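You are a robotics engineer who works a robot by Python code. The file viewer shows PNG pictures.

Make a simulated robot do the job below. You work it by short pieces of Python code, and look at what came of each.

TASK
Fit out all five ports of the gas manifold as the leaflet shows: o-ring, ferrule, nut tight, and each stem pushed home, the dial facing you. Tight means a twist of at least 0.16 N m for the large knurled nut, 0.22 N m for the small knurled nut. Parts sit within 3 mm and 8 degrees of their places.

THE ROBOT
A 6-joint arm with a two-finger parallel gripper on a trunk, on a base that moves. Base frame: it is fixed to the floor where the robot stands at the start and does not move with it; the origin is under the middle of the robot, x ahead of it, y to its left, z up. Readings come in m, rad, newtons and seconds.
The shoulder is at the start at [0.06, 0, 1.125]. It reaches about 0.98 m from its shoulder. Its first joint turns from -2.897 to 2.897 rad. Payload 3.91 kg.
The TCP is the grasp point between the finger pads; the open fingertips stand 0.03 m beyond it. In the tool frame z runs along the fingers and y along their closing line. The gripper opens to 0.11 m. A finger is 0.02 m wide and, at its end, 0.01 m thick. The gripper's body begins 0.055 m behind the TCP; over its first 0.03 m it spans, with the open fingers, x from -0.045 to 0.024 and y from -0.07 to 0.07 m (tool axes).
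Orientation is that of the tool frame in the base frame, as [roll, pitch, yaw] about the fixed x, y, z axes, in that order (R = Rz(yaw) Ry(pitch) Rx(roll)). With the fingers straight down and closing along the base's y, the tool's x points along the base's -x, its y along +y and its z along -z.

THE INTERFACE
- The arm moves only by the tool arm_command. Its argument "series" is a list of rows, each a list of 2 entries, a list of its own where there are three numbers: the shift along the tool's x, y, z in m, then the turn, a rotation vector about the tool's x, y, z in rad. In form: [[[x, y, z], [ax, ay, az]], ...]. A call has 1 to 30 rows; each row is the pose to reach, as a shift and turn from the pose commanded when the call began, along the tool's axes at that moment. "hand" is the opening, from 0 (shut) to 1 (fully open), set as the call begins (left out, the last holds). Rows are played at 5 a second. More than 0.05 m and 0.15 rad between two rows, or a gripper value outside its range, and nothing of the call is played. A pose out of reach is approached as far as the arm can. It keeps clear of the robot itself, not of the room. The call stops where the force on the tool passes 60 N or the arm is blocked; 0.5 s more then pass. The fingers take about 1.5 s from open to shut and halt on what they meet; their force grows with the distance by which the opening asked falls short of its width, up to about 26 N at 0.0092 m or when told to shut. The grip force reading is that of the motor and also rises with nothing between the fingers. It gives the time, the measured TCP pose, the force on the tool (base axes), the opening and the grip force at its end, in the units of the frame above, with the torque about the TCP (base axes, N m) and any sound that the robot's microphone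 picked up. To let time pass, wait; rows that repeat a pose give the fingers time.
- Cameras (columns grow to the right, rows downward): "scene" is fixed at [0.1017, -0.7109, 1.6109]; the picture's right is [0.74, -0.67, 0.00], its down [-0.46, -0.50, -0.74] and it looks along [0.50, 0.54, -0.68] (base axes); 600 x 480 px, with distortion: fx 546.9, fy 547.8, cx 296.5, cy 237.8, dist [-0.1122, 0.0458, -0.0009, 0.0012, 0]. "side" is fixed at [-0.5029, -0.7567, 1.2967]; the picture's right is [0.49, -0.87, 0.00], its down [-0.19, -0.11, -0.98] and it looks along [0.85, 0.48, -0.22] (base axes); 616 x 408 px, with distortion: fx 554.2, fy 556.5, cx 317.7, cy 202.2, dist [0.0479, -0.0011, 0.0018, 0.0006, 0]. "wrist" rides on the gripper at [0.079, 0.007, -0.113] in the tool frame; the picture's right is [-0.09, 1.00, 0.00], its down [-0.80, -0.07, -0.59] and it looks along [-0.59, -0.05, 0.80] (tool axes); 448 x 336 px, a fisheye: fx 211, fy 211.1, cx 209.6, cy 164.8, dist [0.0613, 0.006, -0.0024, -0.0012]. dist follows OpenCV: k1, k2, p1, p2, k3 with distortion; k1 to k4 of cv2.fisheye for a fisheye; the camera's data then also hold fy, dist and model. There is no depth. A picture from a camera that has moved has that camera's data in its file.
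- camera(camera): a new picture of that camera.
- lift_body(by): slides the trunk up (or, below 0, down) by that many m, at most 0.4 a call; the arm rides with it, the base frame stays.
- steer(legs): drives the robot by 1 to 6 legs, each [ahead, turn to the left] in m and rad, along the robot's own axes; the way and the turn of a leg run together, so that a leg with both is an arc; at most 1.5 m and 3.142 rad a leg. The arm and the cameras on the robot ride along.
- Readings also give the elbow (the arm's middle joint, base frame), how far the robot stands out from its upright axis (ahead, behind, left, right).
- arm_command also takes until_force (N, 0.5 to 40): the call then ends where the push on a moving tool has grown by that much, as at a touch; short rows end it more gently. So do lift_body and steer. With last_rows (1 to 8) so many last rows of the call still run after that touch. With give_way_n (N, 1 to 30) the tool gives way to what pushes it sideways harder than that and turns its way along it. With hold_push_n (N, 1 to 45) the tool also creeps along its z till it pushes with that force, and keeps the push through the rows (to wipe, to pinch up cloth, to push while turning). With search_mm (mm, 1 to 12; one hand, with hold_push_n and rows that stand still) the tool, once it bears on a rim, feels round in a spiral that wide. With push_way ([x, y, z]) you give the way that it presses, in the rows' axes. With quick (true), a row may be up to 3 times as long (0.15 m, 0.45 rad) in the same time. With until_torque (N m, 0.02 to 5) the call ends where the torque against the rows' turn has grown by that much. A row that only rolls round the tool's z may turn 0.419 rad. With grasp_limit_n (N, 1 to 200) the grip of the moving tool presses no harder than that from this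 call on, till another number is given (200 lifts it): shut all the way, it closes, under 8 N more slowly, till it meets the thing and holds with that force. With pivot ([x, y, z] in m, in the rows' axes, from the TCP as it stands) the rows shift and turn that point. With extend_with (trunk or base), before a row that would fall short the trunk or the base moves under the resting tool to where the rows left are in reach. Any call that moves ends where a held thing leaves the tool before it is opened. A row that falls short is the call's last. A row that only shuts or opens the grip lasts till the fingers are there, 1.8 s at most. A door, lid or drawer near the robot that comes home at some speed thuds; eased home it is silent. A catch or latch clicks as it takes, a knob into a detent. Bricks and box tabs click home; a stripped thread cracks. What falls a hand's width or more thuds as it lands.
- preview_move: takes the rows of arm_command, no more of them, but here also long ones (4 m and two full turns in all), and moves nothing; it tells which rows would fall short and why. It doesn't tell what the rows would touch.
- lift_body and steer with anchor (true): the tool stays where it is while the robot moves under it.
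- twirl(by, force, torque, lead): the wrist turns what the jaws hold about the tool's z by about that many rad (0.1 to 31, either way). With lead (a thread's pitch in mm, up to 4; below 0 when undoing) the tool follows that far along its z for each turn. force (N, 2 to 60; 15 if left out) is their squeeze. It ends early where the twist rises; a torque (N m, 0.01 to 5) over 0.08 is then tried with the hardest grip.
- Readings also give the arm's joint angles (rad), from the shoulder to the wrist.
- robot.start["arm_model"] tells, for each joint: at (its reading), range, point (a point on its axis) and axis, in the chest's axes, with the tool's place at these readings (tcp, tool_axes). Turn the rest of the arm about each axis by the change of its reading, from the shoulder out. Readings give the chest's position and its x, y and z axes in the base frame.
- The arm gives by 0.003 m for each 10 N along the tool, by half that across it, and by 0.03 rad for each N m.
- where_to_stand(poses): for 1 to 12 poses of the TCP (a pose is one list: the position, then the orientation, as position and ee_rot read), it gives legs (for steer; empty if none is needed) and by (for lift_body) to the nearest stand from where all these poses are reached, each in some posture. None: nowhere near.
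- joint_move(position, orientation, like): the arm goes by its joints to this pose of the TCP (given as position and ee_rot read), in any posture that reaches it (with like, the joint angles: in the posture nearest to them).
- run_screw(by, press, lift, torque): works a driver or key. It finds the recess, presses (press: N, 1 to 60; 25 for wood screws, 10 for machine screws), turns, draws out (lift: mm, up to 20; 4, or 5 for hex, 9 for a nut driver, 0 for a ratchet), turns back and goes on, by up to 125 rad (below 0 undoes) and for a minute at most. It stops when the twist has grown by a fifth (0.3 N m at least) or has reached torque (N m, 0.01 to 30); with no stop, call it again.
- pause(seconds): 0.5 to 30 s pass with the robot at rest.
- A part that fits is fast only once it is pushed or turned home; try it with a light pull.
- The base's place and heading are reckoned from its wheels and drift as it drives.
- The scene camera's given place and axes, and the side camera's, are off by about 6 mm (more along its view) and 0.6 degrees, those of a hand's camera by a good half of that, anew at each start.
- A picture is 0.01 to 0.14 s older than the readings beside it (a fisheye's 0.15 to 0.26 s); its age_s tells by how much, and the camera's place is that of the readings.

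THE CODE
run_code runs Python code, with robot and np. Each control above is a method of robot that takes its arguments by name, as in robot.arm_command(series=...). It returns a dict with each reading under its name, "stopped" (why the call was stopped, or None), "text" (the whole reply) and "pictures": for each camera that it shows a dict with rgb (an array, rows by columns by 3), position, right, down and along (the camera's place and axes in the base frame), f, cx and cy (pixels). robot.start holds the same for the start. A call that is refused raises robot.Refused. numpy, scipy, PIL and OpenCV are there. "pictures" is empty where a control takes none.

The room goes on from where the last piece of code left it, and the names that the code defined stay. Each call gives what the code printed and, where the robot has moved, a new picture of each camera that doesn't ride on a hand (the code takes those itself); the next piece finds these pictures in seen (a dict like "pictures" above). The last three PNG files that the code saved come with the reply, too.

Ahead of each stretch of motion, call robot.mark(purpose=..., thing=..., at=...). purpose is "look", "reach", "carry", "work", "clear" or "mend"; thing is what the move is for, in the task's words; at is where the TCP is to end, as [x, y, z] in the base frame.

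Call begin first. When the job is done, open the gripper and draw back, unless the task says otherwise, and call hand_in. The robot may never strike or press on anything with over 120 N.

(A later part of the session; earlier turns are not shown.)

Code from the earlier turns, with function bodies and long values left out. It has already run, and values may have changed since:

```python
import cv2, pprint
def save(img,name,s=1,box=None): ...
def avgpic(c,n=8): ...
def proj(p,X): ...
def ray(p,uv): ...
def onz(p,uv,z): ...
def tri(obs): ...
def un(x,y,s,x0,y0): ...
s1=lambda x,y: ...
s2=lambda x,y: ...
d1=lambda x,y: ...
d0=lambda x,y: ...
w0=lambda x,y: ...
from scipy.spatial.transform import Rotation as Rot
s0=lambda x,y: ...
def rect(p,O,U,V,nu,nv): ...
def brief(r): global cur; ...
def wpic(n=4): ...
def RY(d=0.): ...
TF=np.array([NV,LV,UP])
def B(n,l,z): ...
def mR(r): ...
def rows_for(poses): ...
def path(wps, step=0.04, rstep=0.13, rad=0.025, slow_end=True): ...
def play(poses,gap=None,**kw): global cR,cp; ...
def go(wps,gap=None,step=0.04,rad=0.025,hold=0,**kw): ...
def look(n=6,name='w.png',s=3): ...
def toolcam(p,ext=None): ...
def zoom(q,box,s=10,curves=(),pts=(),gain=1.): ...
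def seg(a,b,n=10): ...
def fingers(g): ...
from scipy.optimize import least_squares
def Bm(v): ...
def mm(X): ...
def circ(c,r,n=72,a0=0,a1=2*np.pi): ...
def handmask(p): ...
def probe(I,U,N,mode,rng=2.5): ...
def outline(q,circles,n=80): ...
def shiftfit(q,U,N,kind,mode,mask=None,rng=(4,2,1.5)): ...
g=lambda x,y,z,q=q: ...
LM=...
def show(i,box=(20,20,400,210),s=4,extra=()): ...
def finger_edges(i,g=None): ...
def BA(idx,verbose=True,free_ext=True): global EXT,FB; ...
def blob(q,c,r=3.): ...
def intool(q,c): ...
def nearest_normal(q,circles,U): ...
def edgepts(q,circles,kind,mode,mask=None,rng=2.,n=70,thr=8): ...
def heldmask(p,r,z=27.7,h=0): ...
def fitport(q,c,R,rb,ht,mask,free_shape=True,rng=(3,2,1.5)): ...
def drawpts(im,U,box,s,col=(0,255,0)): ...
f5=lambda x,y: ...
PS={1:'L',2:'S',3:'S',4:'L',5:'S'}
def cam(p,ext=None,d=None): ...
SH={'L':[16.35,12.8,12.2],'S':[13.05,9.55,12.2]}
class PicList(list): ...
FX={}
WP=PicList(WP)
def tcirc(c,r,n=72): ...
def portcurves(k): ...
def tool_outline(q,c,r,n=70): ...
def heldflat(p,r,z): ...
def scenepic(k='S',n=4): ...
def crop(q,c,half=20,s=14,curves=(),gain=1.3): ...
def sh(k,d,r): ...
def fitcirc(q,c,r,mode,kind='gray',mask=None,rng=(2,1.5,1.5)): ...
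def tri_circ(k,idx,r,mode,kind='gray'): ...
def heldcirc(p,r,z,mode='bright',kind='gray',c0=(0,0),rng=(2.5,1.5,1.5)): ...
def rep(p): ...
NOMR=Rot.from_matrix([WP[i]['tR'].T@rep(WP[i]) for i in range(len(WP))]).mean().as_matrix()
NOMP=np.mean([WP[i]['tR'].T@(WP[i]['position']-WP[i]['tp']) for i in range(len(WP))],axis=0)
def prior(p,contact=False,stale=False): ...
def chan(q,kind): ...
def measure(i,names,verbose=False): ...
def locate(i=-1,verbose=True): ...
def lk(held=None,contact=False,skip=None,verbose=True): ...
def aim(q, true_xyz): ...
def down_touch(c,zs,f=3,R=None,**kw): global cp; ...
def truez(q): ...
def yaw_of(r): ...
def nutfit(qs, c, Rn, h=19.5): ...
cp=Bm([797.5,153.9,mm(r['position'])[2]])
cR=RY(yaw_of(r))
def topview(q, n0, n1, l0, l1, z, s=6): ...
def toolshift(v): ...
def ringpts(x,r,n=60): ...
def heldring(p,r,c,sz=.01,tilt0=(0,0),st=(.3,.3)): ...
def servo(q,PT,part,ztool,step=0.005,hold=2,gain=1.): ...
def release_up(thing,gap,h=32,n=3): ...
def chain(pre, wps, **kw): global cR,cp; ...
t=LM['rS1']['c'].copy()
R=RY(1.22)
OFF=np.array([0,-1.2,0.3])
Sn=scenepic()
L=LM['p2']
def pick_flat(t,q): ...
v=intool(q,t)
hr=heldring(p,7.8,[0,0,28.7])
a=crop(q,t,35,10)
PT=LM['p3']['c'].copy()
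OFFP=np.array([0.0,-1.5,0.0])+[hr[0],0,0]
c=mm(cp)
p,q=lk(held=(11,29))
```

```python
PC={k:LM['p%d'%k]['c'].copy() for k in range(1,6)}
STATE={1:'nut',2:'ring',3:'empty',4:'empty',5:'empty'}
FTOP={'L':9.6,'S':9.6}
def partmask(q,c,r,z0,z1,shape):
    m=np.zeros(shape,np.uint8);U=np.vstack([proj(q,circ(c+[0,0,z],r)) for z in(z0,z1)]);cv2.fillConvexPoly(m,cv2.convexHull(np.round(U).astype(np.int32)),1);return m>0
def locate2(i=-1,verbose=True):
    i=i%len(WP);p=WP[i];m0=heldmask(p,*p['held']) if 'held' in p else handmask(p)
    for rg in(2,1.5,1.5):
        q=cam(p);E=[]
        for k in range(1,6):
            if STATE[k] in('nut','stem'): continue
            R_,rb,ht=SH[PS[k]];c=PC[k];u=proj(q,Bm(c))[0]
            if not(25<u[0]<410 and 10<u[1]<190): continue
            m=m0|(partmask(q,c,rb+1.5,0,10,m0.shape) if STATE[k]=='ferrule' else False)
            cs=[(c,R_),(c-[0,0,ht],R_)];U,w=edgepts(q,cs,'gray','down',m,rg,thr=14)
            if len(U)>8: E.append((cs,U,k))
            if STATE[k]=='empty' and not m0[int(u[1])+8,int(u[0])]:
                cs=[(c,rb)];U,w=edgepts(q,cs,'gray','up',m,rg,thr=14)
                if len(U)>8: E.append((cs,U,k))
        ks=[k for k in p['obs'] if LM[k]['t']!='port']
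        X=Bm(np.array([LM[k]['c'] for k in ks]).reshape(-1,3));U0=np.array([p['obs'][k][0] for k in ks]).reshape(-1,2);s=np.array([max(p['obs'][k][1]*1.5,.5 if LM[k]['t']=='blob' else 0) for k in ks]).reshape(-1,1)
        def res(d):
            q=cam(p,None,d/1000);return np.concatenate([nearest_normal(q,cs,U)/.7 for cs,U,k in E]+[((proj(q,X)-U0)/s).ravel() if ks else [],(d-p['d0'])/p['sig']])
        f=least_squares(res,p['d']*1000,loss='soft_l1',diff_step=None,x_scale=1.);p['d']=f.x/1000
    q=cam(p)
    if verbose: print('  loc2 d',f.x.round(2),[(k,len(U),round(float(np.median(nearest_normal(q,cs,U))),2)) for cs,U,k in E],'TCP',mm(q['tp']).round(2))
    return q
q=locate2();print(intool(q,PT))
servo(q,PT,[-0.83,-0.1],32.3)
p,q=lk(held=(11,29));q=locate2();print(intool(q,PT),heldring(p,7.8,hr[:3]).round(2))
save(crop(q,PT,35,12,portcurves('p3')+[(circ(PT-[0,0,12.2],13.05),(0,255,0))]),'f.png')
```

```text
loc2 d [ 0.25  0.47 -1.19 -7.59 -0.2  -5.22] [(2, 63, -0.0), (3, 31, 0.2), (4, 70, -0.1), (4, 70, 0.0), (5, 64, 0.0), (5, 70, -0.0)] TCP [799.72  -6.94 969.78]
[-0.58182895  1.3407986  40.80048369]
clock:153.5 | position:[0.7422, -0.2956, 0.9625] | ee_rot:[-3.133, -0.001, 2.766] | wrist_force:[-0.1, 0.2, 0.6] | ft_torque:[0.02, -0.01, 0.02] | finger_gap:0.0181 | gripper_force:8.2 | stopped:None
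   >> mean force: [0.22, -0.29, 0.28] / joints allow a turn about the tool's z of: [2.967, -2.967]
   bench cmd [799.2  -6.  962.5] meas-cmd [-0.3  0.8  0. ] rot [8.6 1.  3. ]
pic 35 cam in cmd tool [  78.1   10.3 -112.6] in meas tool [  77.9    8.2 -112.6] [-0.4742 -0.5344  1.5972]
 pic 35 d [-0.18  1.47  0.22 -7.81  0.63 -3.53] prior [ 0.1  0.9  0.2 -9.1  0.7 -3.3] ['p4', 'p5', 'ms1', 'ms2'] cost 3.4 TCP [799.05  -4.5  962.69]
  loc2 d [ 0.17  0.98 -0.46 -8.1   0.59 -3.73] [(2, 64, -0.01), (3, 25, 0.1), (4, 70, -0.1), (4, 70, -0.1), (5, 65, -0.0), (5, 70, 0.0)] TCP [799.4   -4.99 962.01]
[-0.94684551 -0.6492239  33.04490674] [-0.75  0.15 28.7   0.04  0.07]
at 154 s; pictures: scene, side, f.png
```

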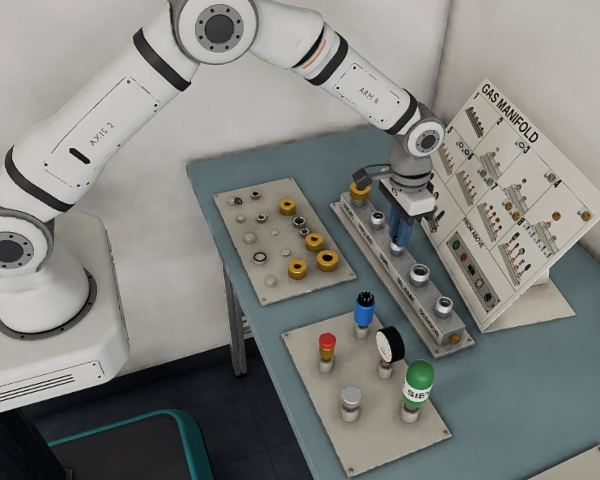

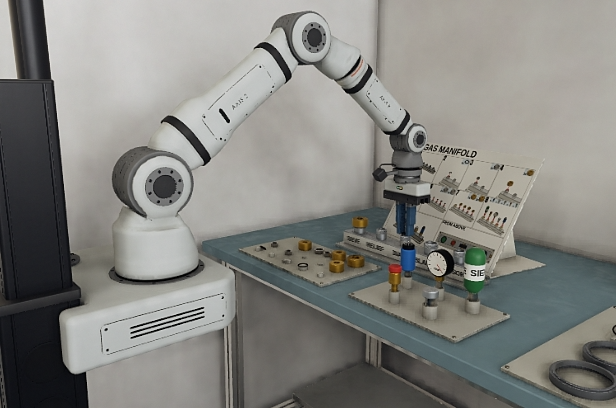

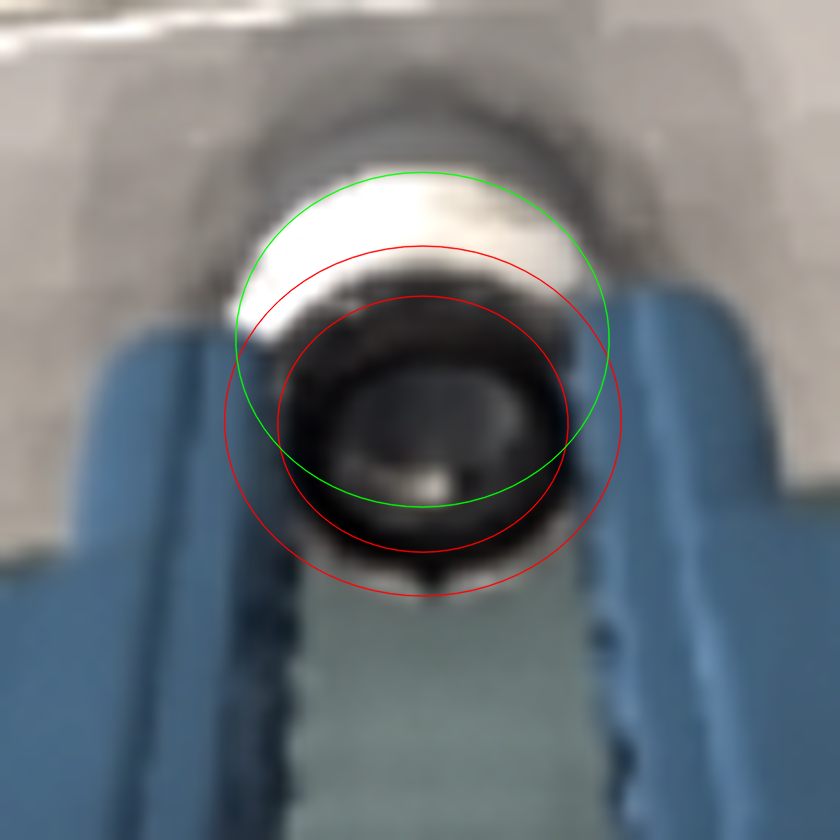

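```python
servo(q,PT,[-0.8,0.0],32.2,hold=1)
p,q=lk(held=(11,29),verbose=False);q=locate2();v=intool(q,PT);print(v)
if np.hypot(v[0]+0.8,v[1])<0.6:
    play(release_up('small o-ring',0.034),gap=0.034);STATE[3]='ring';LM['p3']['gone']=len(WP)
    t=LM['rL2']['c'].copy();OFF=np.array([0,-1.0,0.3])
    robot.mark(purpose='reach',thing='large o-ring',at=Bm(t+[0,0,28.5]).tolist())
    go([(Bm([740,20,997]),RY()),(Bm([t[0],t[1],955]+OFF),RY()),(Bm([t[0],t[1],915]+OFF),RY())],rad=0.04,hold=1)
    p,q=lk();print(intool(q,t))
    Sn=scenepic();L=LM['p3']
    save(np.vstack([show(-1,(20,10,380,200),4),np.hstack([crop(cam(FX['S']),L['c'],12,20),crop(Sn,L['c'],12,20),crop(Sn,L['c'],12,20,[(circ(L['c']-[0,0,2],7.8),(0,255,0))])])]),'f.png')
```

```text
clock:154.0 | position:[0.7421, -0.2951, 0.9613] | ee_rot:[-3.133, -0.001, 2.766] | wrist_force:[-0.1, 0.0, -0.4] | ft_torque:[0.02, 0.03, -0.03] | finger_gap:0.0181 | gripper_force:8.2 | stopped:None
   >> joints allow a turn about the tool's z of: [2.967, -2.967]
   bench cmd [799.4  -6.6 961.6] meas-cmd [-0.8  1.9 -0.3] rot [8.6 1.  3. ]
pic 36 cam in cmd tool [  78.2    9.6 -112. ] in meas tool [  77.5    6.5 -112.3] [-0.4745 -0.5325  1.5972]
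  loc2 d [ 0.14  1.68  0.26 -8.13  0.7  -3.65] [(2, 66, -0.1), (3, 26, 0.1), (4, 70, -0.1), (4, 70, -0.1), (5, 63, -0.1), (5, 70, -0.0)] TCP [799.52  -4.94 961.89]
[-0.83169717 -0.69992703 32.92487347]
at 154 s; pictures: scene, side
```

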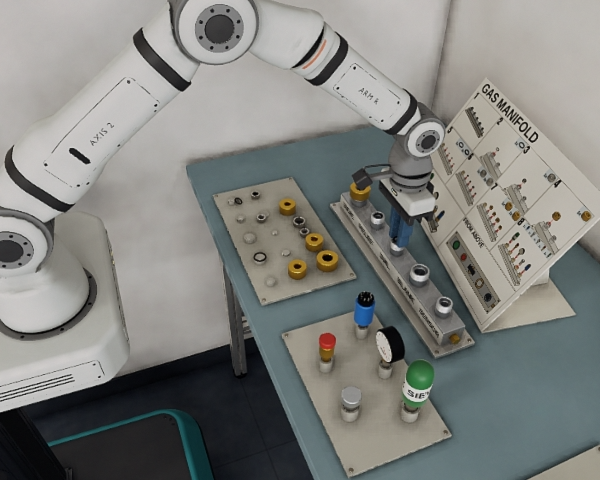

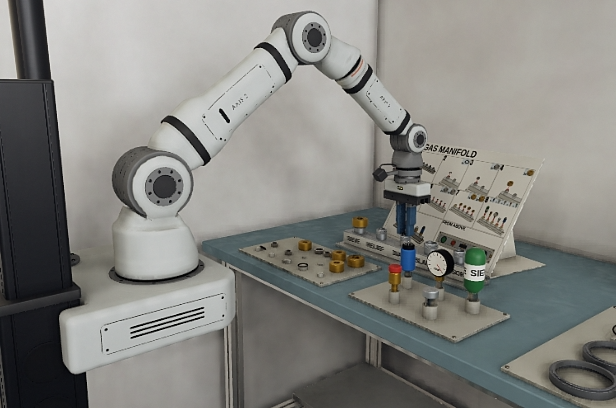

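```python
brief(robot.pause(seconds=0.5))
p,q=lk(held=(11,29),verbose=False);q=locate2();v=intool(q,PT);print(v)
if np.hypot(v[0]+0.8,v[1])<0.65:
    play(release_up('small o-ring',0.034),gap=0.034);STATE[3]='ring';LM['p3']['gone']=len(WP)
    t=LM['rL2']['c'].copy();OFF=np.array([0,-1.0,0.3])
    robot.mark(purpose='reach',thing='large o-ring',at=Bm(t+[0,0,28.5]).tolist())
    go([(Bm([740,20,997]),RY()),(Bm([t[0],t[1],955]+OFF),RY()),(Bm([t[0],t[1],915]+OFF),RY())],rad=0.04,hold=2)
    p,q=lk();print(intool(q,t))
    Sn=scenepic();L=LM['p3']
    save(np.vstack([show(-1,(20,10,380,200),4),np.hstack([crop(cam(FX['S']),L['c'],12,20),crop(Sn,L['c'],12,20),crop(Sn,L['c'],12,20,[(circ(L['c']-[0,0,2],7.8),(0,255,0))])])]),'f.png')
```

```text
clock:154.5 | position:[0.7421, -0.295, 0.9612] | ee_rot:[-3.133, -0.001, 2.766] | wrist_force:[0.1, 0.1, 0.3] | ft_torque:[0.03, 0.02, -0.02] | finger_gap:0.0181 | gripper_force:7.4 | stopped:None
   >> mean force: [-0.39, 0.2, 0.26]
pic 37 cam in cmd tool [  78.2    9.7 -111.9] in meas tool [  77.5    6.5 -112.3] [-0.4743 -0.5325  1.5973]
  loc2 d [-0.11  0.81 -0.02 -8.55  0.92 -3.52] [(2, 67, 0.0), (3, 27, 0.2), (4, 70, -0.1), (4, 70, -0.1), (5, 65, -0.0), (5, 70, 0.0)] TCP [799.26  -5.81 961.6 ]
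[-1.08902466  0.1803654  32.63030781]
clock:156.6 | position:[0.7429, -0.2953, 0.9943] | ee_rot:[-3.133, -0.001, 2.766] | wrist_force:[-0.6, -0.6, -0.2] | ft_torque:[0.0, -0.01, -0.01] | finger_gap:0.0342 | gripper_force:0.0 | stopped:None
   >> joints allow a turn about the tool's z of: [2.967, -2.967]
   bench cmd [799.4  -6.6 993.6] meas-cmd [0.  2.  0.7] rot [8.6 1.  3. ]
clock:158.9 | position:[0.5611, -0.1123, 0.9144] | ee_rot:[-3.133, -0.001, 2.766] | wrist_force:[0.1, 0.4, -0.4] | ft_torque:[0.01, -0.05, 0.01] | finger_gap:0.0342 | gripper_force:0.1 | stopped:None
   >> mean force: [0.25, 0.14, -0.3] / joints allow a turn about the tool's z of: [2.793, -3.142]
   bench cmd [562.2  97.7 915.3] meas-cmd [ 1.3  1.9 -0.9] rot [8.6 1.  3. ]
pic 38 cam in cmd tool [  77.2   11.5 -112. ] in meas tool [  78.6    8.4 -112.9] [-0.4746 -0.535   1.5966]
 pic 38 d [ 0.69  2.61 -0.44 -8.81  0.49 -4.25] prior [ 1.   1.7 -0.3 -9.3  0.4 -3.1] ['rL2', 'sc1', 'sc5', 'fS1', 'fS2'] cost 4.0 TCP [562.9  100.36 914.86]
[ 0.66261738 -1.25853605 40.50129131]
at 159 s; pictures: scene, side, f.png
```

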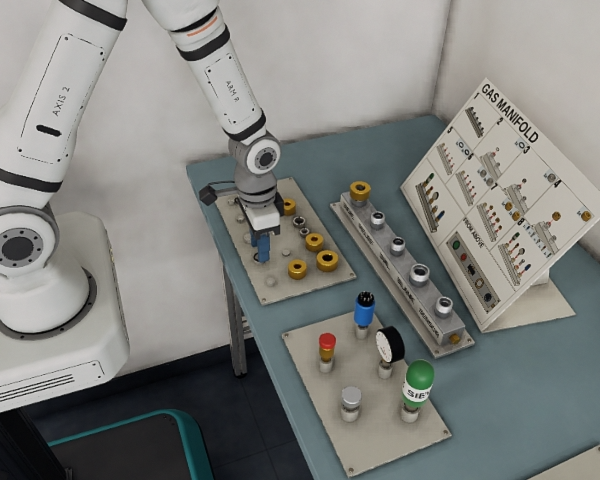

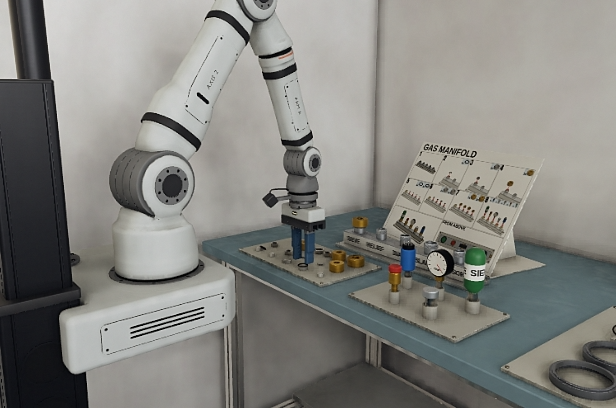

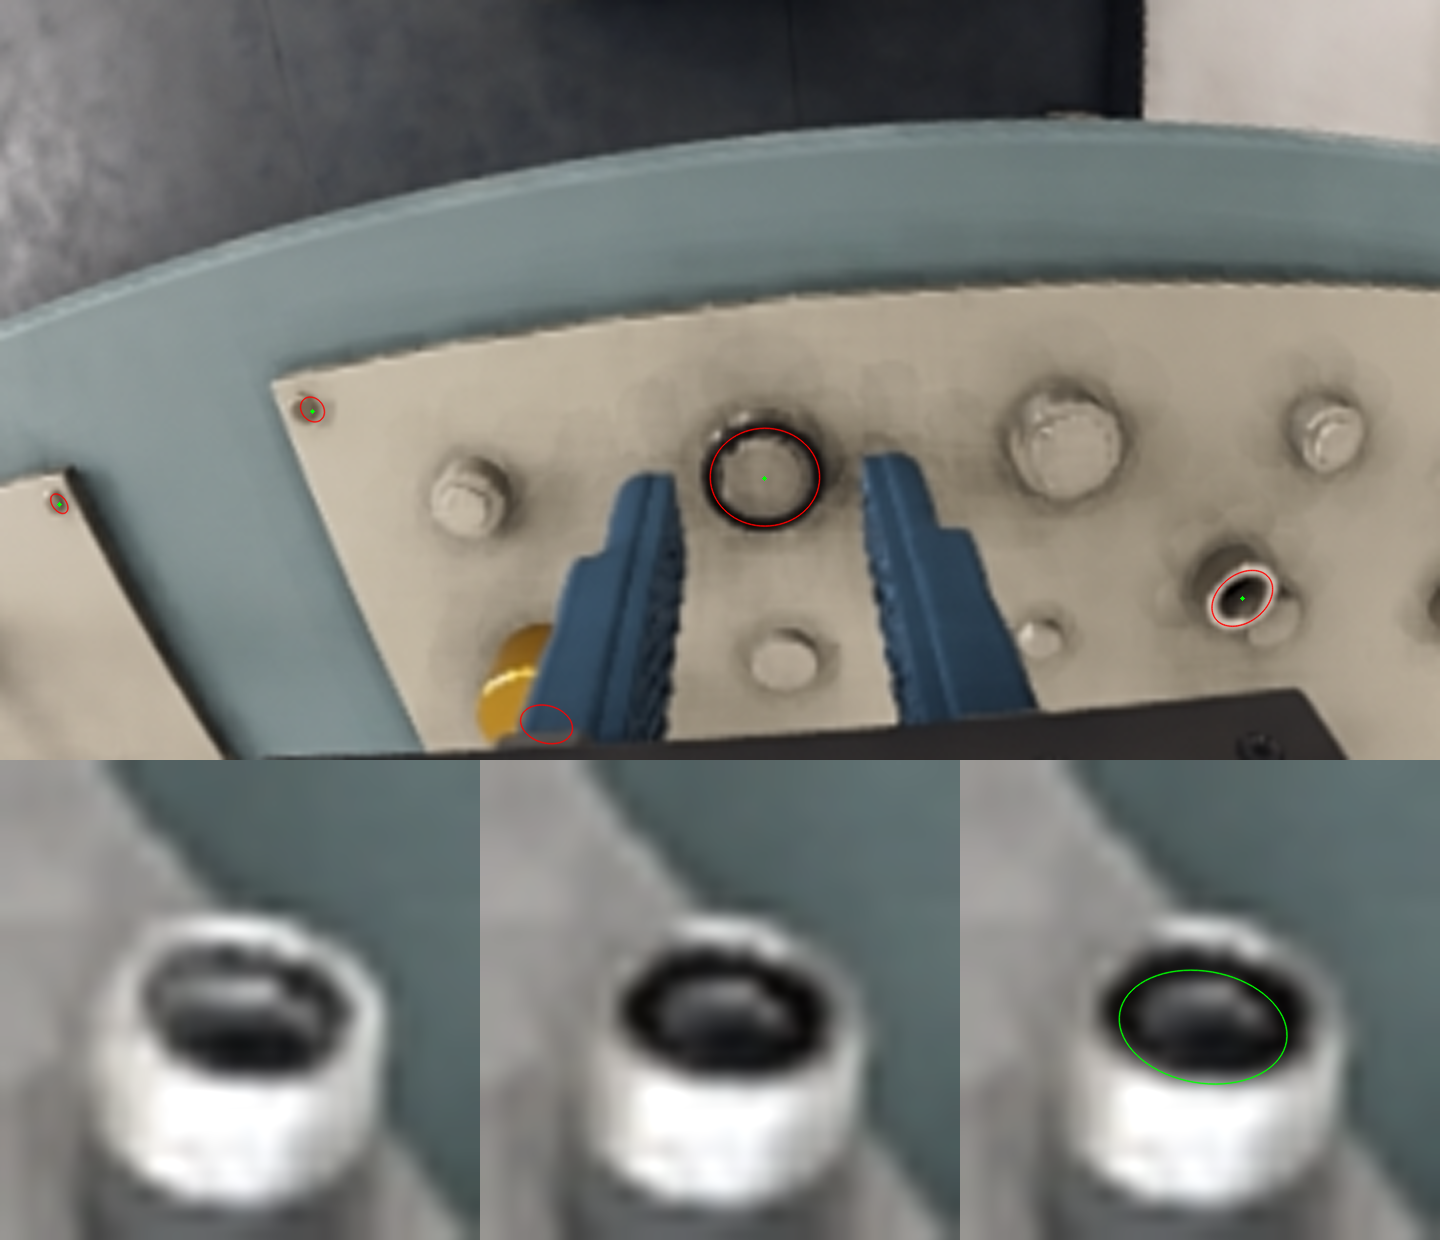

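```python
servo(q,t,[0,0],27.8,step=0.008,hold=0)
play([(cp,cR)]*4,gap=0.0,grasp_limit_n=8)
p,q=lk(skip=['rL2']);v=intool(q,t);print(v);hr=heldring(p,11.15,[0,0,v[2]]);print(hr.round(2));a=crop(q,t,35,10)
LM['rL2']['gone']=len(WP)-1
assert cur['finger_gap']>0.022
PT=PC[4].copy();OFFP=np.array([0.0,-1.3,0.3])+[hr[0],0,0]
robot.mark(purpose='carry',thing='large o-ring',at=Bm(PT+[0,0,32]).tolist())
c=mm(cp)
go([(Bm(c+[0,0,45]),cR),(Bm([735,-10,995]),RY()),(Bm([PT[0],PT[1],995]+OFFP),RY()),(Bm(PT+[0,0,42]+OFFP),RY())],rad=0.035,hold=2)
p,q=lk(held=(14.5,28),verbose=False);q=locate2();print(intool(q,PT),heldring(p,11.15,hr[:3]).round(2))
save(np.vstack([np.hstack([a,crop(q,PT,35,10,portcurves('p4'))]),show(-1,(20,10,370,200),4)]),'f.png')
```

```text
clock:159.8 | position:[0.5596, -0.1125, 0.9015] | ee_rot:[-3.133, -0.001, 2.766] | wrist_force:[0.0, 0.1, 0.3] | ft_torque:[0.0, 0.02, 0.0] | finger_gap:0.0342 | gripper_force:0.0 | stopped:None
   >> joints allow a turn about the tool's z of: [2.793, -3.142]
   bench cmd [561.6  96.5 902.6] meas-cmd [ 0.6  2.4 -1.1] rot [8.6 1.  3. ]
clock:161.6 | position:[0.5594, -0.1127, 0.9012] | ee_rot:[-3.133, -0.001, 2.766] | wrist_force:[0.3, -0.2, 0.5] | ft_torque:[0.0, 0.01, 0.02] | finger_gap:0.025 | gripper_force:7.1 | stopped:None
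   >> mean force: [-0.09, -0.01, 0.08] / joints allow a turn about the tool's z of: [2.793, -3.142]
   bench cmd [561.6  96.5 902.6] meas-cmd [ 0.5  2.2 -1.4] rot [8.6 1.  3. ]
pic 39 cam in cmd tool [  77.4   10.6 -112.2] in meas tool [  78.     7.2 -113.6] [-0.4751 -0.5323  1.5962]
 pic 39 d [ 0.66  2.01 -1.27 -7.74  1.02 -2.96] prior [ 0.6  1.6 -0.5 -8.4  1.1 -2.4] ['sc1', 'sc5', 'fS2'] cost 3.1 TCP [562.21  98.5  901.33]
[-0.03002067  0.45569865 26.95477571]
[-0.87  0.19 26.95 -0.03  0.05]
clock:164.4 | position:[0.7135, -0.3702, 0.9709] | ee_rot:[-3.133, -0.001, 2.766] | wrist_force:[-0.1, 0.5, 0.0] | ft_torque:[0.0, -0.06, 0.0] | finger_gap:0.025 | gripper_force:6.9 | stopped:None
   >> mean force: [-0.1, 0.01, -0.31] / joints allow a turn about the tool's z of: [3.142, -2.793]
   bench cmd [800.3 -87.3 971.3] meas-cmd [-1.   2.2 -0.4] rot [8.6 1.  3. ]
pic 40 cam in cmd tool [  78.8   10.7 -113.1] in meas tool [  78.     7.2 -113.5] [-0.4745 -0.5351  1.5975]
  loc2 d [-0.82  1.34 -0.01 -9.03  0.45 -4.34] [(2, 69, 0.0), (3, 59, -0.2), (4, 32, 0.01), (5, 70, 0.01), (5, 70, 0.01)] TCP [799.48 -85.95 971.25]
[-1.70868935  0.35181175 42.28855402] [-1.1   0.17 26.95 -0.02  0.06]
at 164 s; pictures: scene, side, f.png
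```

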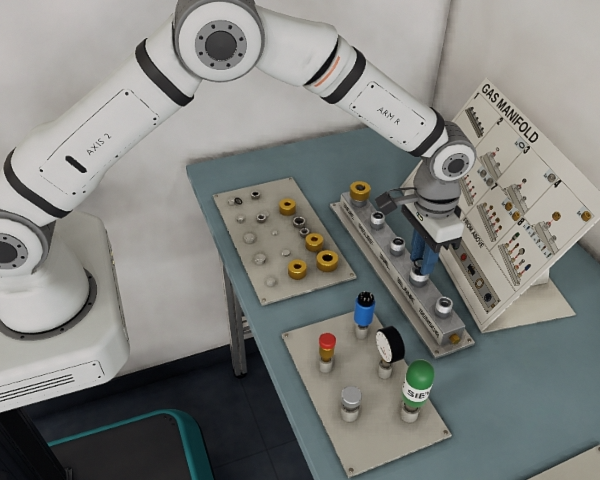

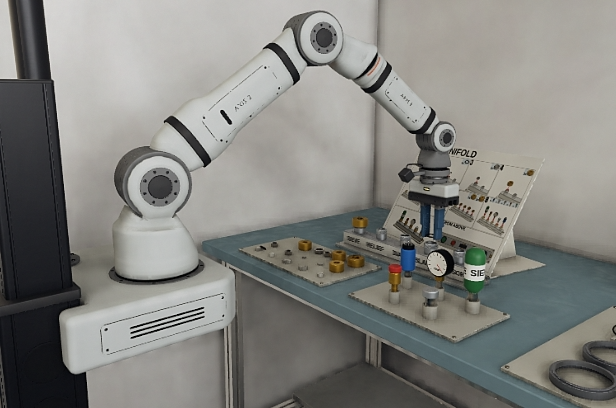

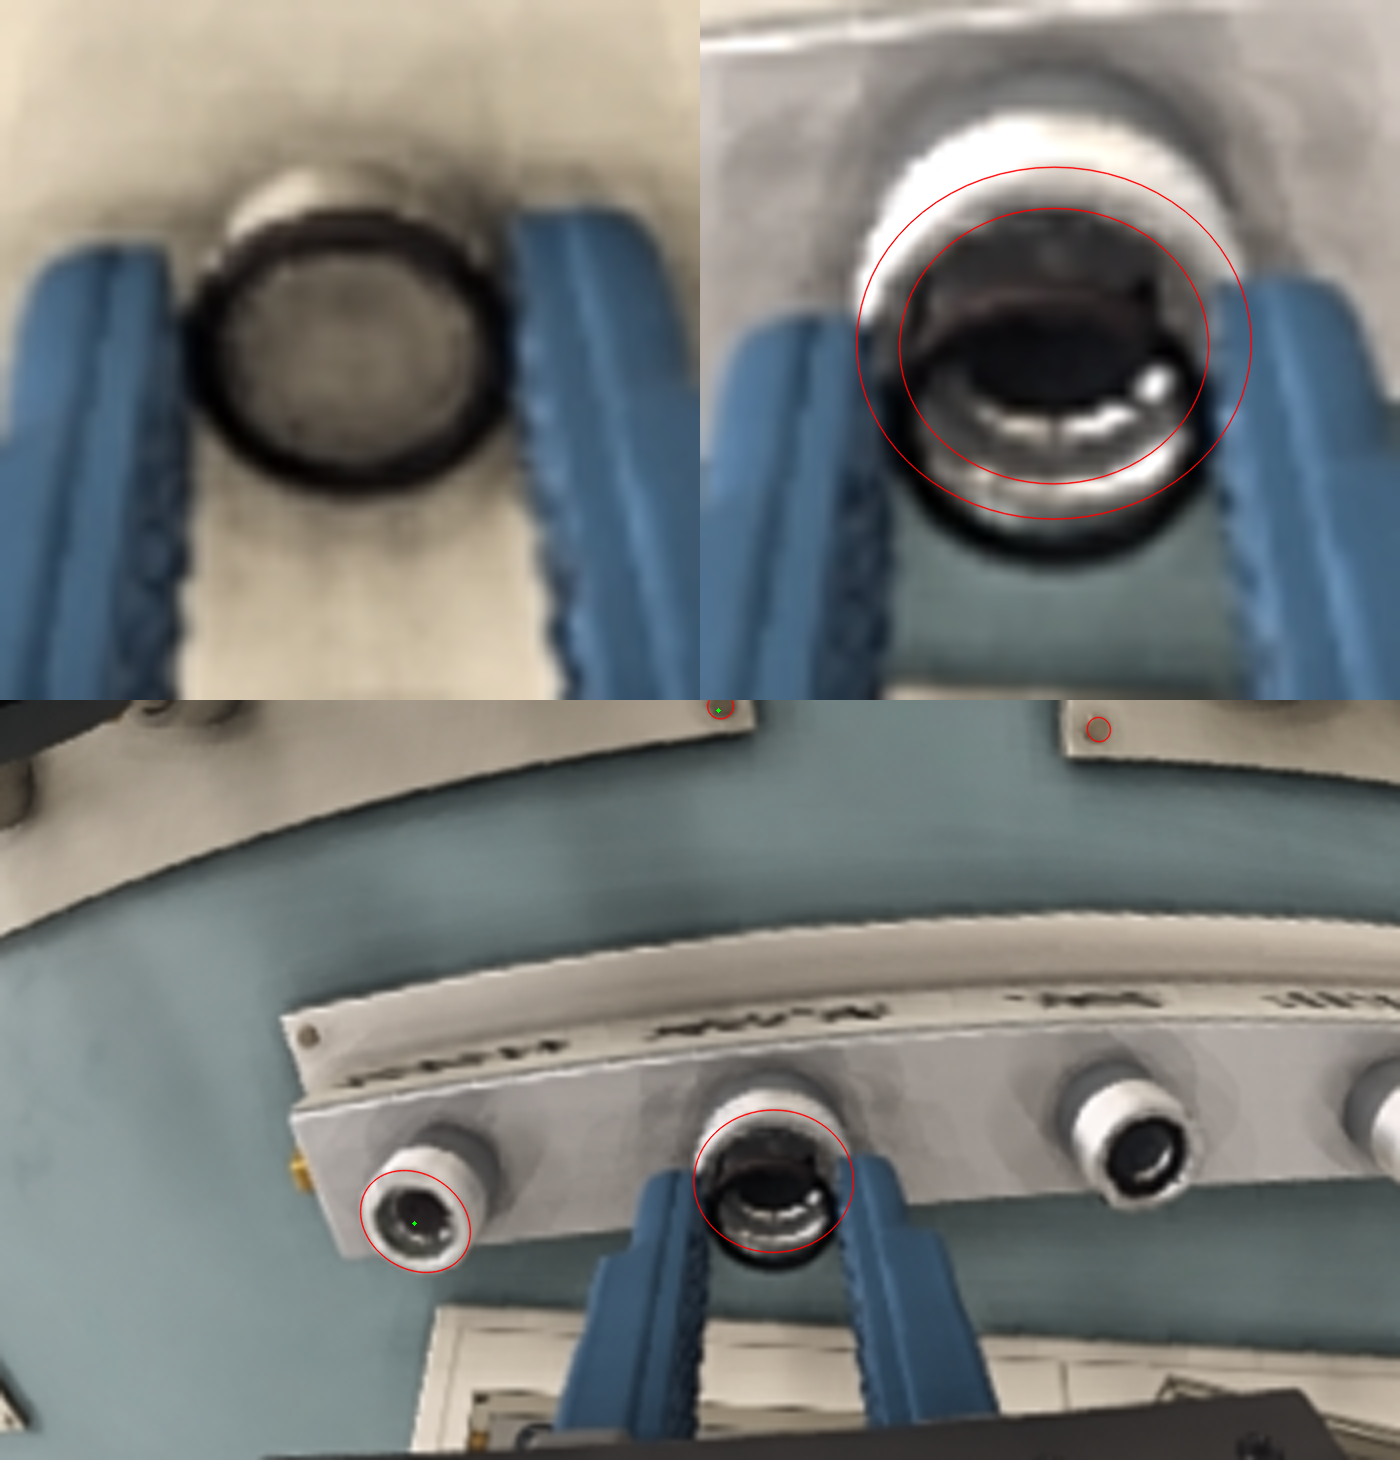

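```python
def settle_over(PT,part,zt,held,tol=0.6,tries=3):
    q=cam(WP[-1])
    for i in range(tries):
        servo(q,PT,part,zt,hold=2 if i==0 else 3)
        p,q=lk(held=held,verbose=False);q=locate2();v=intool(q,PT);e=np.hypot(*(v[:2]-part[:2]));print('  in tool',v.round(2),'off',round(e,2))
        if e<tol: break
    return p,q,e
p,q,e=settle_over(PT,np.array([-0.95,0.1]),32.2,(14.5,28))
a=crop(q,PT,30,12,portcurves('p4')+[(circ(PT-[0,0,12.2],16.35),(0,255,0))])
def wring(x,r=7.8,n=50):
    t=np.linspace(0,2*np.pi,n,endpoint=False);return Bm(x[:3]+Rot.from_rotvec([x[3],x[4],0]).apply(np.c_[r*np.cos(t),r*np.sin(t),0*t]))
def fitwring(x,idx):
    for rg in(2.5,2,1.5,1.5):
        E=[]
        for i in idx:
            q=cam(WP[i]);U=proj(q,wring(x));T=np.roll(U,-1,0)-np.roll(U,1,0);N=np.c_[T[:,1],-T[:,0]];N/=np.linalg.norm(N,axis=1)[:,None]
            o,w=probe(chan(q,'gray'),U,N,'dark',rg);E.append((q,U+o[:,None]*N,N,w>8))
        f=least_squares(lambda y:np.concatenate([((proj(q,wring(y))-V)*N).sum(1)[ok]/.3 for q,V,N,ok in E]),x,loss='soft_l1');x=f.x
    return x,np.sqrt(np.mean(f.fun**2))*.3
x3,e=fitwring(np.array([573.3,284,870.5,0.3,0.45]),[1,2,9,18,19,'S']);print(x3.round(2),e)
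nrm=Rot.from_rotvec([x3[3],x3[4],0]).apply([0,0,1]);print('tilt',np.degrees(np.arccos(nrm[2])),'down dir',np.arctan2(nrm[1],nrm[0]))
save(np.hstack([a]+[np.vstack([crop(cam(WP[i]),x3[:3],15,12,[(wring(x3),(255,0,0))]) for i in ii]) for ii in((2,19),(18,'S'))]),'f.png')
```

```text
clock:165.7 | position:[0.7134, -0.3699, 0.9615] | ee_rot:[-3.133, -0.001, 2.766] | wrist_force:[0.5, 0.6, -0.2] | ft_torque:[0.02, 0.0, -0.01] | finger_gap:0.025 | gripper_force:6.7 | stopped:None
   >> mean force: [-0.05, 0.36, -0.36] / joints allow a turn about the tool's z of: [3.142, -2.793]
   bench cmd [801.1 -87.  961.2] meas-cmd [-1.9  2.2  0.3] rot [8.6 1.  3. ]
pic 41 cam in cmd tool [  78.4   10.  -113. ] in meas tool [  76.6    6.6 -112.7] [-0.473  -0.5318  1.5988]
  loc2 d [-0.61  0.86 -0.22 -8.86  2.   -3.79] [(2, 69, 0.09), (3, 59, -0.09), (4, 27, 0.01), (5, 69, -0.0), (5, 70, 0.05)] TCP [800.44 -86.18 960.95]
  in tool [-0.79  0.47 31.99] off 0.4
[572.81 285.24 870.31   0.25   0.51] 0.2279271739979523
tilt 32.475063611940335 down dir -0.4471627575329564
at 166 s; pictures: scene, side, f.png
```

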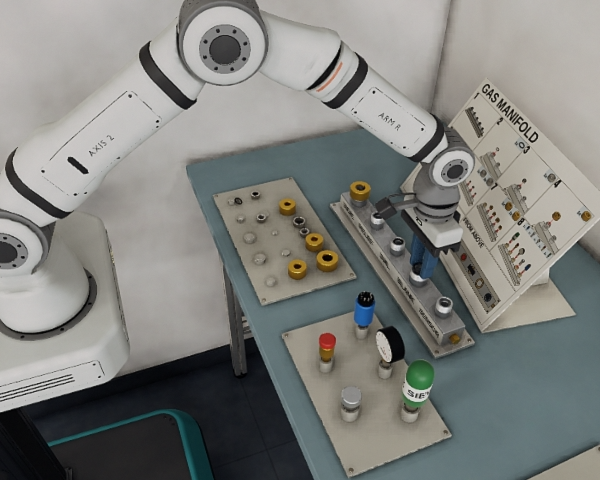

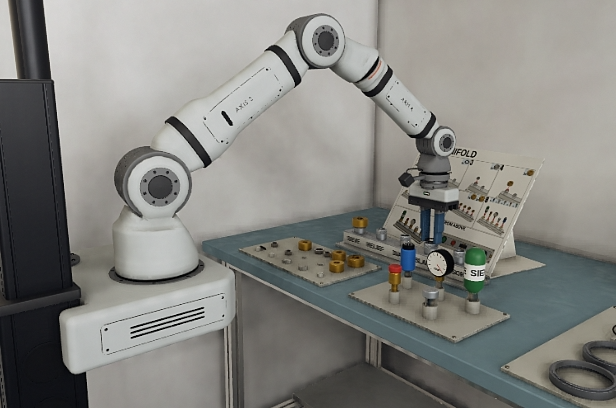

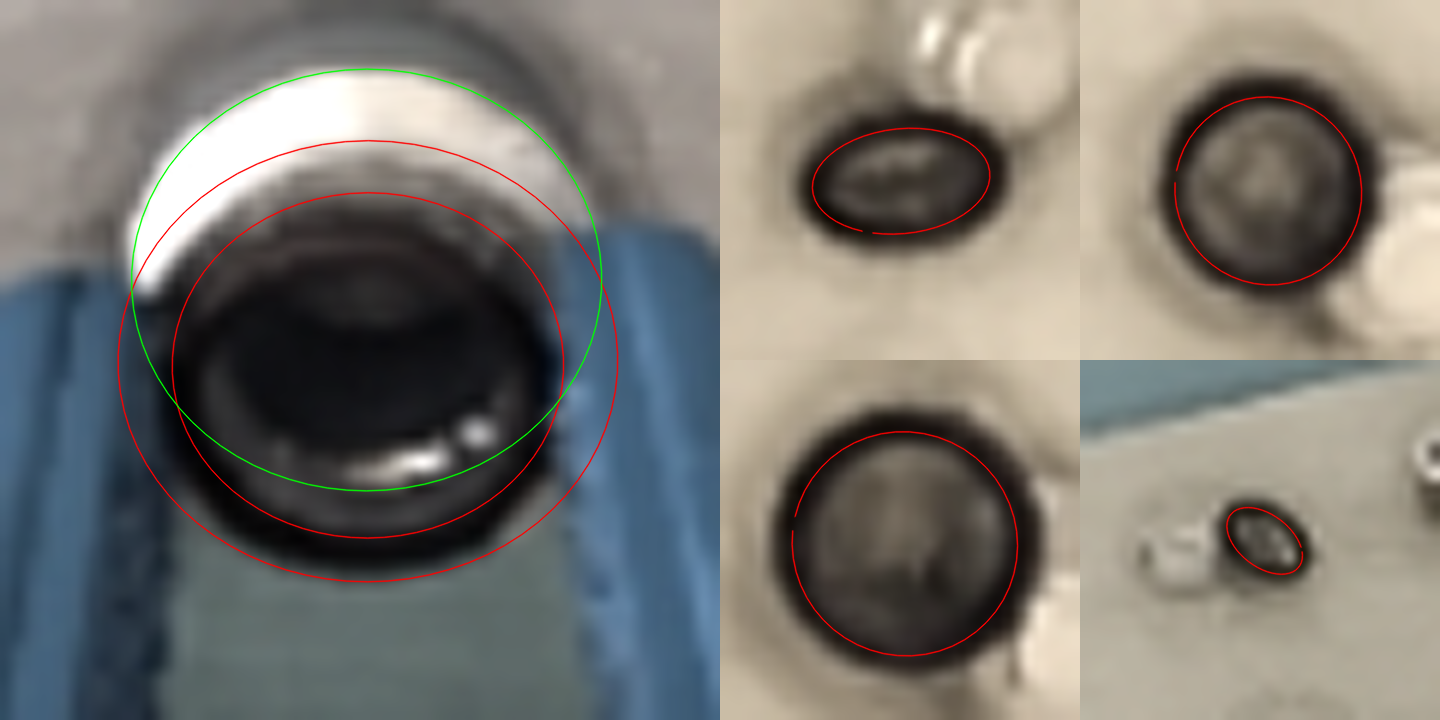

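```python
play(release_up('large o-ring',0.034),gap=0.034);STATE[4]='ring';LM['p4']['gone']=len(WP)
RT=Rot.from_rotvec(TF.T@np.array([x3[3],x3[4],0])).as_matrix()@RY(-0.447)
def tcp_for(c,R,v): return np.array(c)-TF@(R@np.array(v,float))
tg=tcp_for(x3[:3],RT,[-5.5,0,28.2]);pre=tcp_for(x3[:3],RT,[-5.5,0,28.2+22])+[0,-1.2,0.3];pre2=tcp_for(x3[:3],RT,[-5.5,0,28.2+65])
ps=path([(Bm([735,20,1000]),RY()),(Bm(pre2),RT),(Bm(pre),RT)],rad=0.04);ps+=[ps[-1]]*2
print(robot.preview_move(series=rows_for(ps+[(Bm(tg),RT)]))['text'])
robot.mark(purpose='reach',thing='small o-ring',at=Bm(tg).tolist())
play(ps,gap=0.027)
p,q=lk();print(intool(q,x3[:3]))
x3b,e=fitwring(x3,[len(WP)-1]);print(x3b.round(2),e)
Sn=scenepic();L=LM['p4']
save(np.vstack([show(-1,(20,10,380,200),4,[(wring(x3),(0,255,0))]),np.hstack([crop(cam(FX['S']),L['c'],12,20),crop(Sn,L['c'],12,20),crop(q,x3[:3],20,12,[(wring(x3),(0,255,0))])])]),'f.png')
```

```text
clock:167.6 | position:[0.7135, -0.3701, 0.9946] | ee_rot:[-3.133, -0.001, 2.766] | wrist_force:[0.0, -1.0, 0.4] | ft_torque:[-0.03, 0.03, -0.05] | finger_gap:0.0337 | gripper_force:0.0 | stopped:None
   >> joints allow a turn about the tool's z of: [3.142, -2.793]
   bench cmd [801.1 -87.  993.2] meas-cmd [-1.8  2.1  1.4] rot [8.6 1.  3. ]
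every row is in reach
clock:170.6 | position:[0.6516, 0.0418, 0.9145] | ee_rot:[-3.133, -0.56, 2.315] | wrist_force:[0.1, 0.5, 0.4] | ft_torque:[0.03, 0.01, 0.01] | finger_gap:0.0278 | gripper_force:0.1 | stopped:None
   >> mean force: [-0.41, 0.18, -0.49] / joints allow a turn about the tool's z of: [2.443, -3.491]
   bench cmd [592.9 274.4 915.9] meas-cmd [-1.3  1.7 -1.4] rot [ 4.9 -6.8  6. ]
pic 42 cam in cmd tool [  79.5   10.1 -109.2] in meas tool [  78.     8.  -111.9] [-0.4836 -0.5374  1.6009]
 pic 42 d [-0.88  1.64 -1.51 -9.42 -3.05 -3.32] prior [-0.5  1.3 -1.2 -9.8 -3.1 -2.9] ['sc1'] cost 1.1 TCP [592.05 276.04 914.39]
[-5.34724567  0.22674892 48.68254241]
[573.64 283.71 876.66   0.24   0.53] 0.1418530179910232
at 171 s; pictures: scene, side, f.png
```

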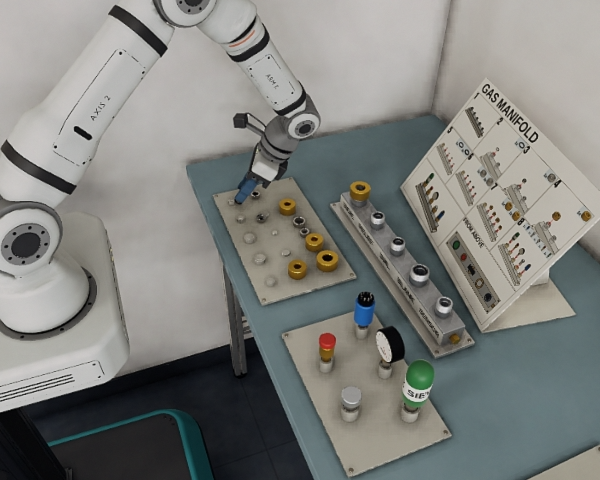

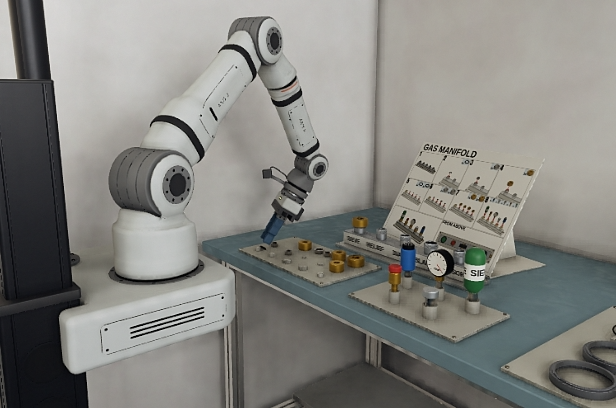

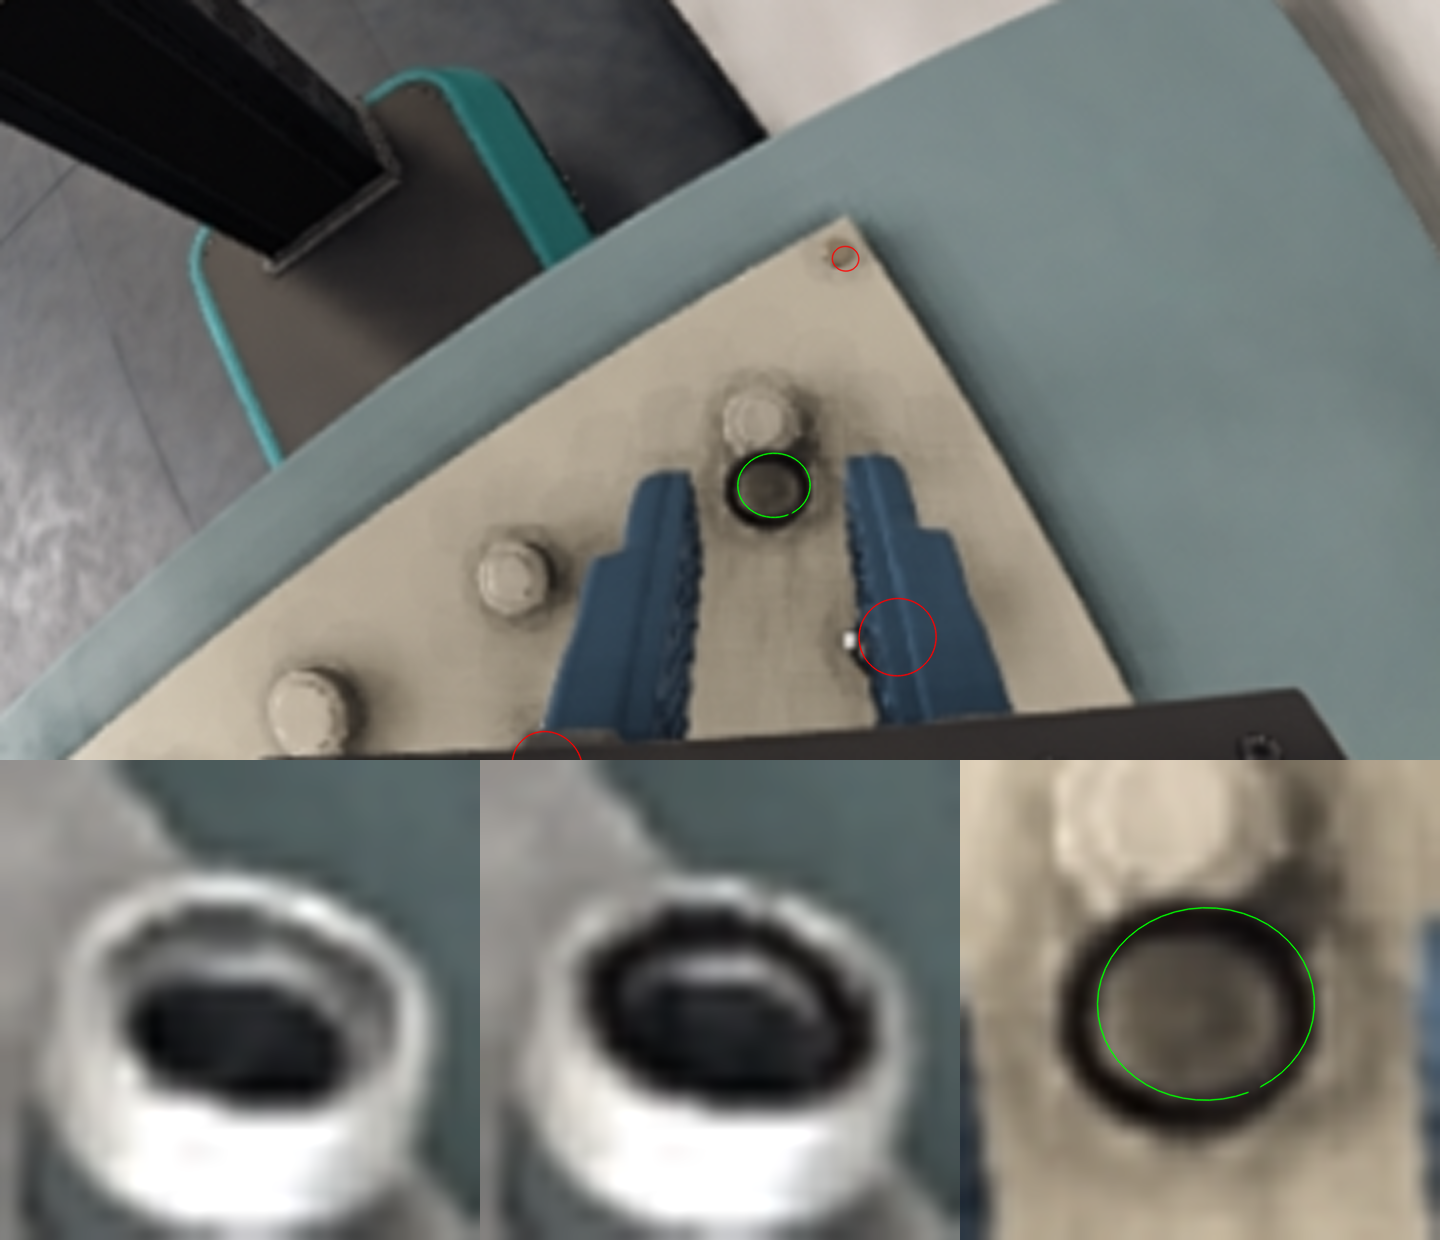

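```python
def ring_at_z(q,x):
    u=proj(q,Bm(x[:3]))[0]
    U=proj(q,wring(x));T=np.roll(U,-1,0)-np.roll(U,1,0);N=np.c_[T[:,1],-T[:,0]];N/=np.linalg.norm(N,axis=1)[:,None];N*=np.sign(((U-U.mean(0))*N).sum(1))[:,None]
    s=shiftfit(q,U,N,'gray','dark',None,(2.5,1.5,1.5));return mm(onz(q,u+s[0][:2],x[2]/1000))
c3=ring_at_z(q,x3);v=intool(q,c3);print(c3,v)
base=cp+cR@np.array([v[0]+4.3,v[1],0])/1000;D_=v[2]-27.5
zs=[4,8,12,15.5]+list(np.arange(D_-3.2,D_+3.5,.8));R=cR.copy()
r=play([(base+R[:,2]*z/1000,R) for z in zs],until_force=2)
if r['stopped']:
    pc=robot.camera(camera='wrist')['pictures']['wrist'];pm=(pc['position']-rep(pc)@NOMR.T@NOMP+r['position'])/2
    cp=base+R[:,2]*((pm-base)@R[:,2]);print(mm(cp))
p,q=lk(contact=True);print(intool(q,ring_at_z(q,x3)),heldring(p,7.8,[-4.3,0,27.5]).round(2))
save(crop(q,c3,35,12),'f.png')
```

```text
[573.04017547 283.72846858 870.3064859 ] [-6.08818309 -1.03516853 48.22858456]
clock:173.4 | position:[0.6467, 0.0486, 0.8969] | ee_rot:[-3.132, -0.559, 2.315] | wrist_force:[-0.9, -0.3, 1.5] | ft_torque:[0.04, 0.0, -0.01] | finger_gap:0.0277 | gripper_force:0.2 | stopped:stopped in row 11: the force on the tool changed by as much as was asked; the commanded pose now lies on the row's line, as far along as the tool got
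   >> joints allow a turn about the tool's z of: [2.443, -3.316] / stopped in row 11: the force on the tool changed by as much as was asked; the commanded pose now lies on the row's line, as far along as the tool got
   (cmd pose now unknown: resync)
   bench cmd [584.6 280.7 896.9] meas-cmd [0. 0. 0.] rot [ 5.9 -7.8  6. ]
[583.52513113 277.754222   896.97578049]
pic 43 cam in cmd tool [  79.6   10.2 -111.8] in meas tool [  78.5    5.9 -112.6] [-0.4826 -0.5368  1.5987]
 pic 43 d [ 0.73  3.45  0.32 -9.95 -2.96 -1.55] prior [  1.1   2.4   0.  -10.   -3.   -1.5] ['sc2'] cost 1.5 TCP [584.25 281.2  897.3 ]
[-4.08816847 -0.86520873 29.3009948 ] [-3.09 -0.8  27.5  -0.01 -0.02]
at 173 s; pictures: scene, side, f.png
```

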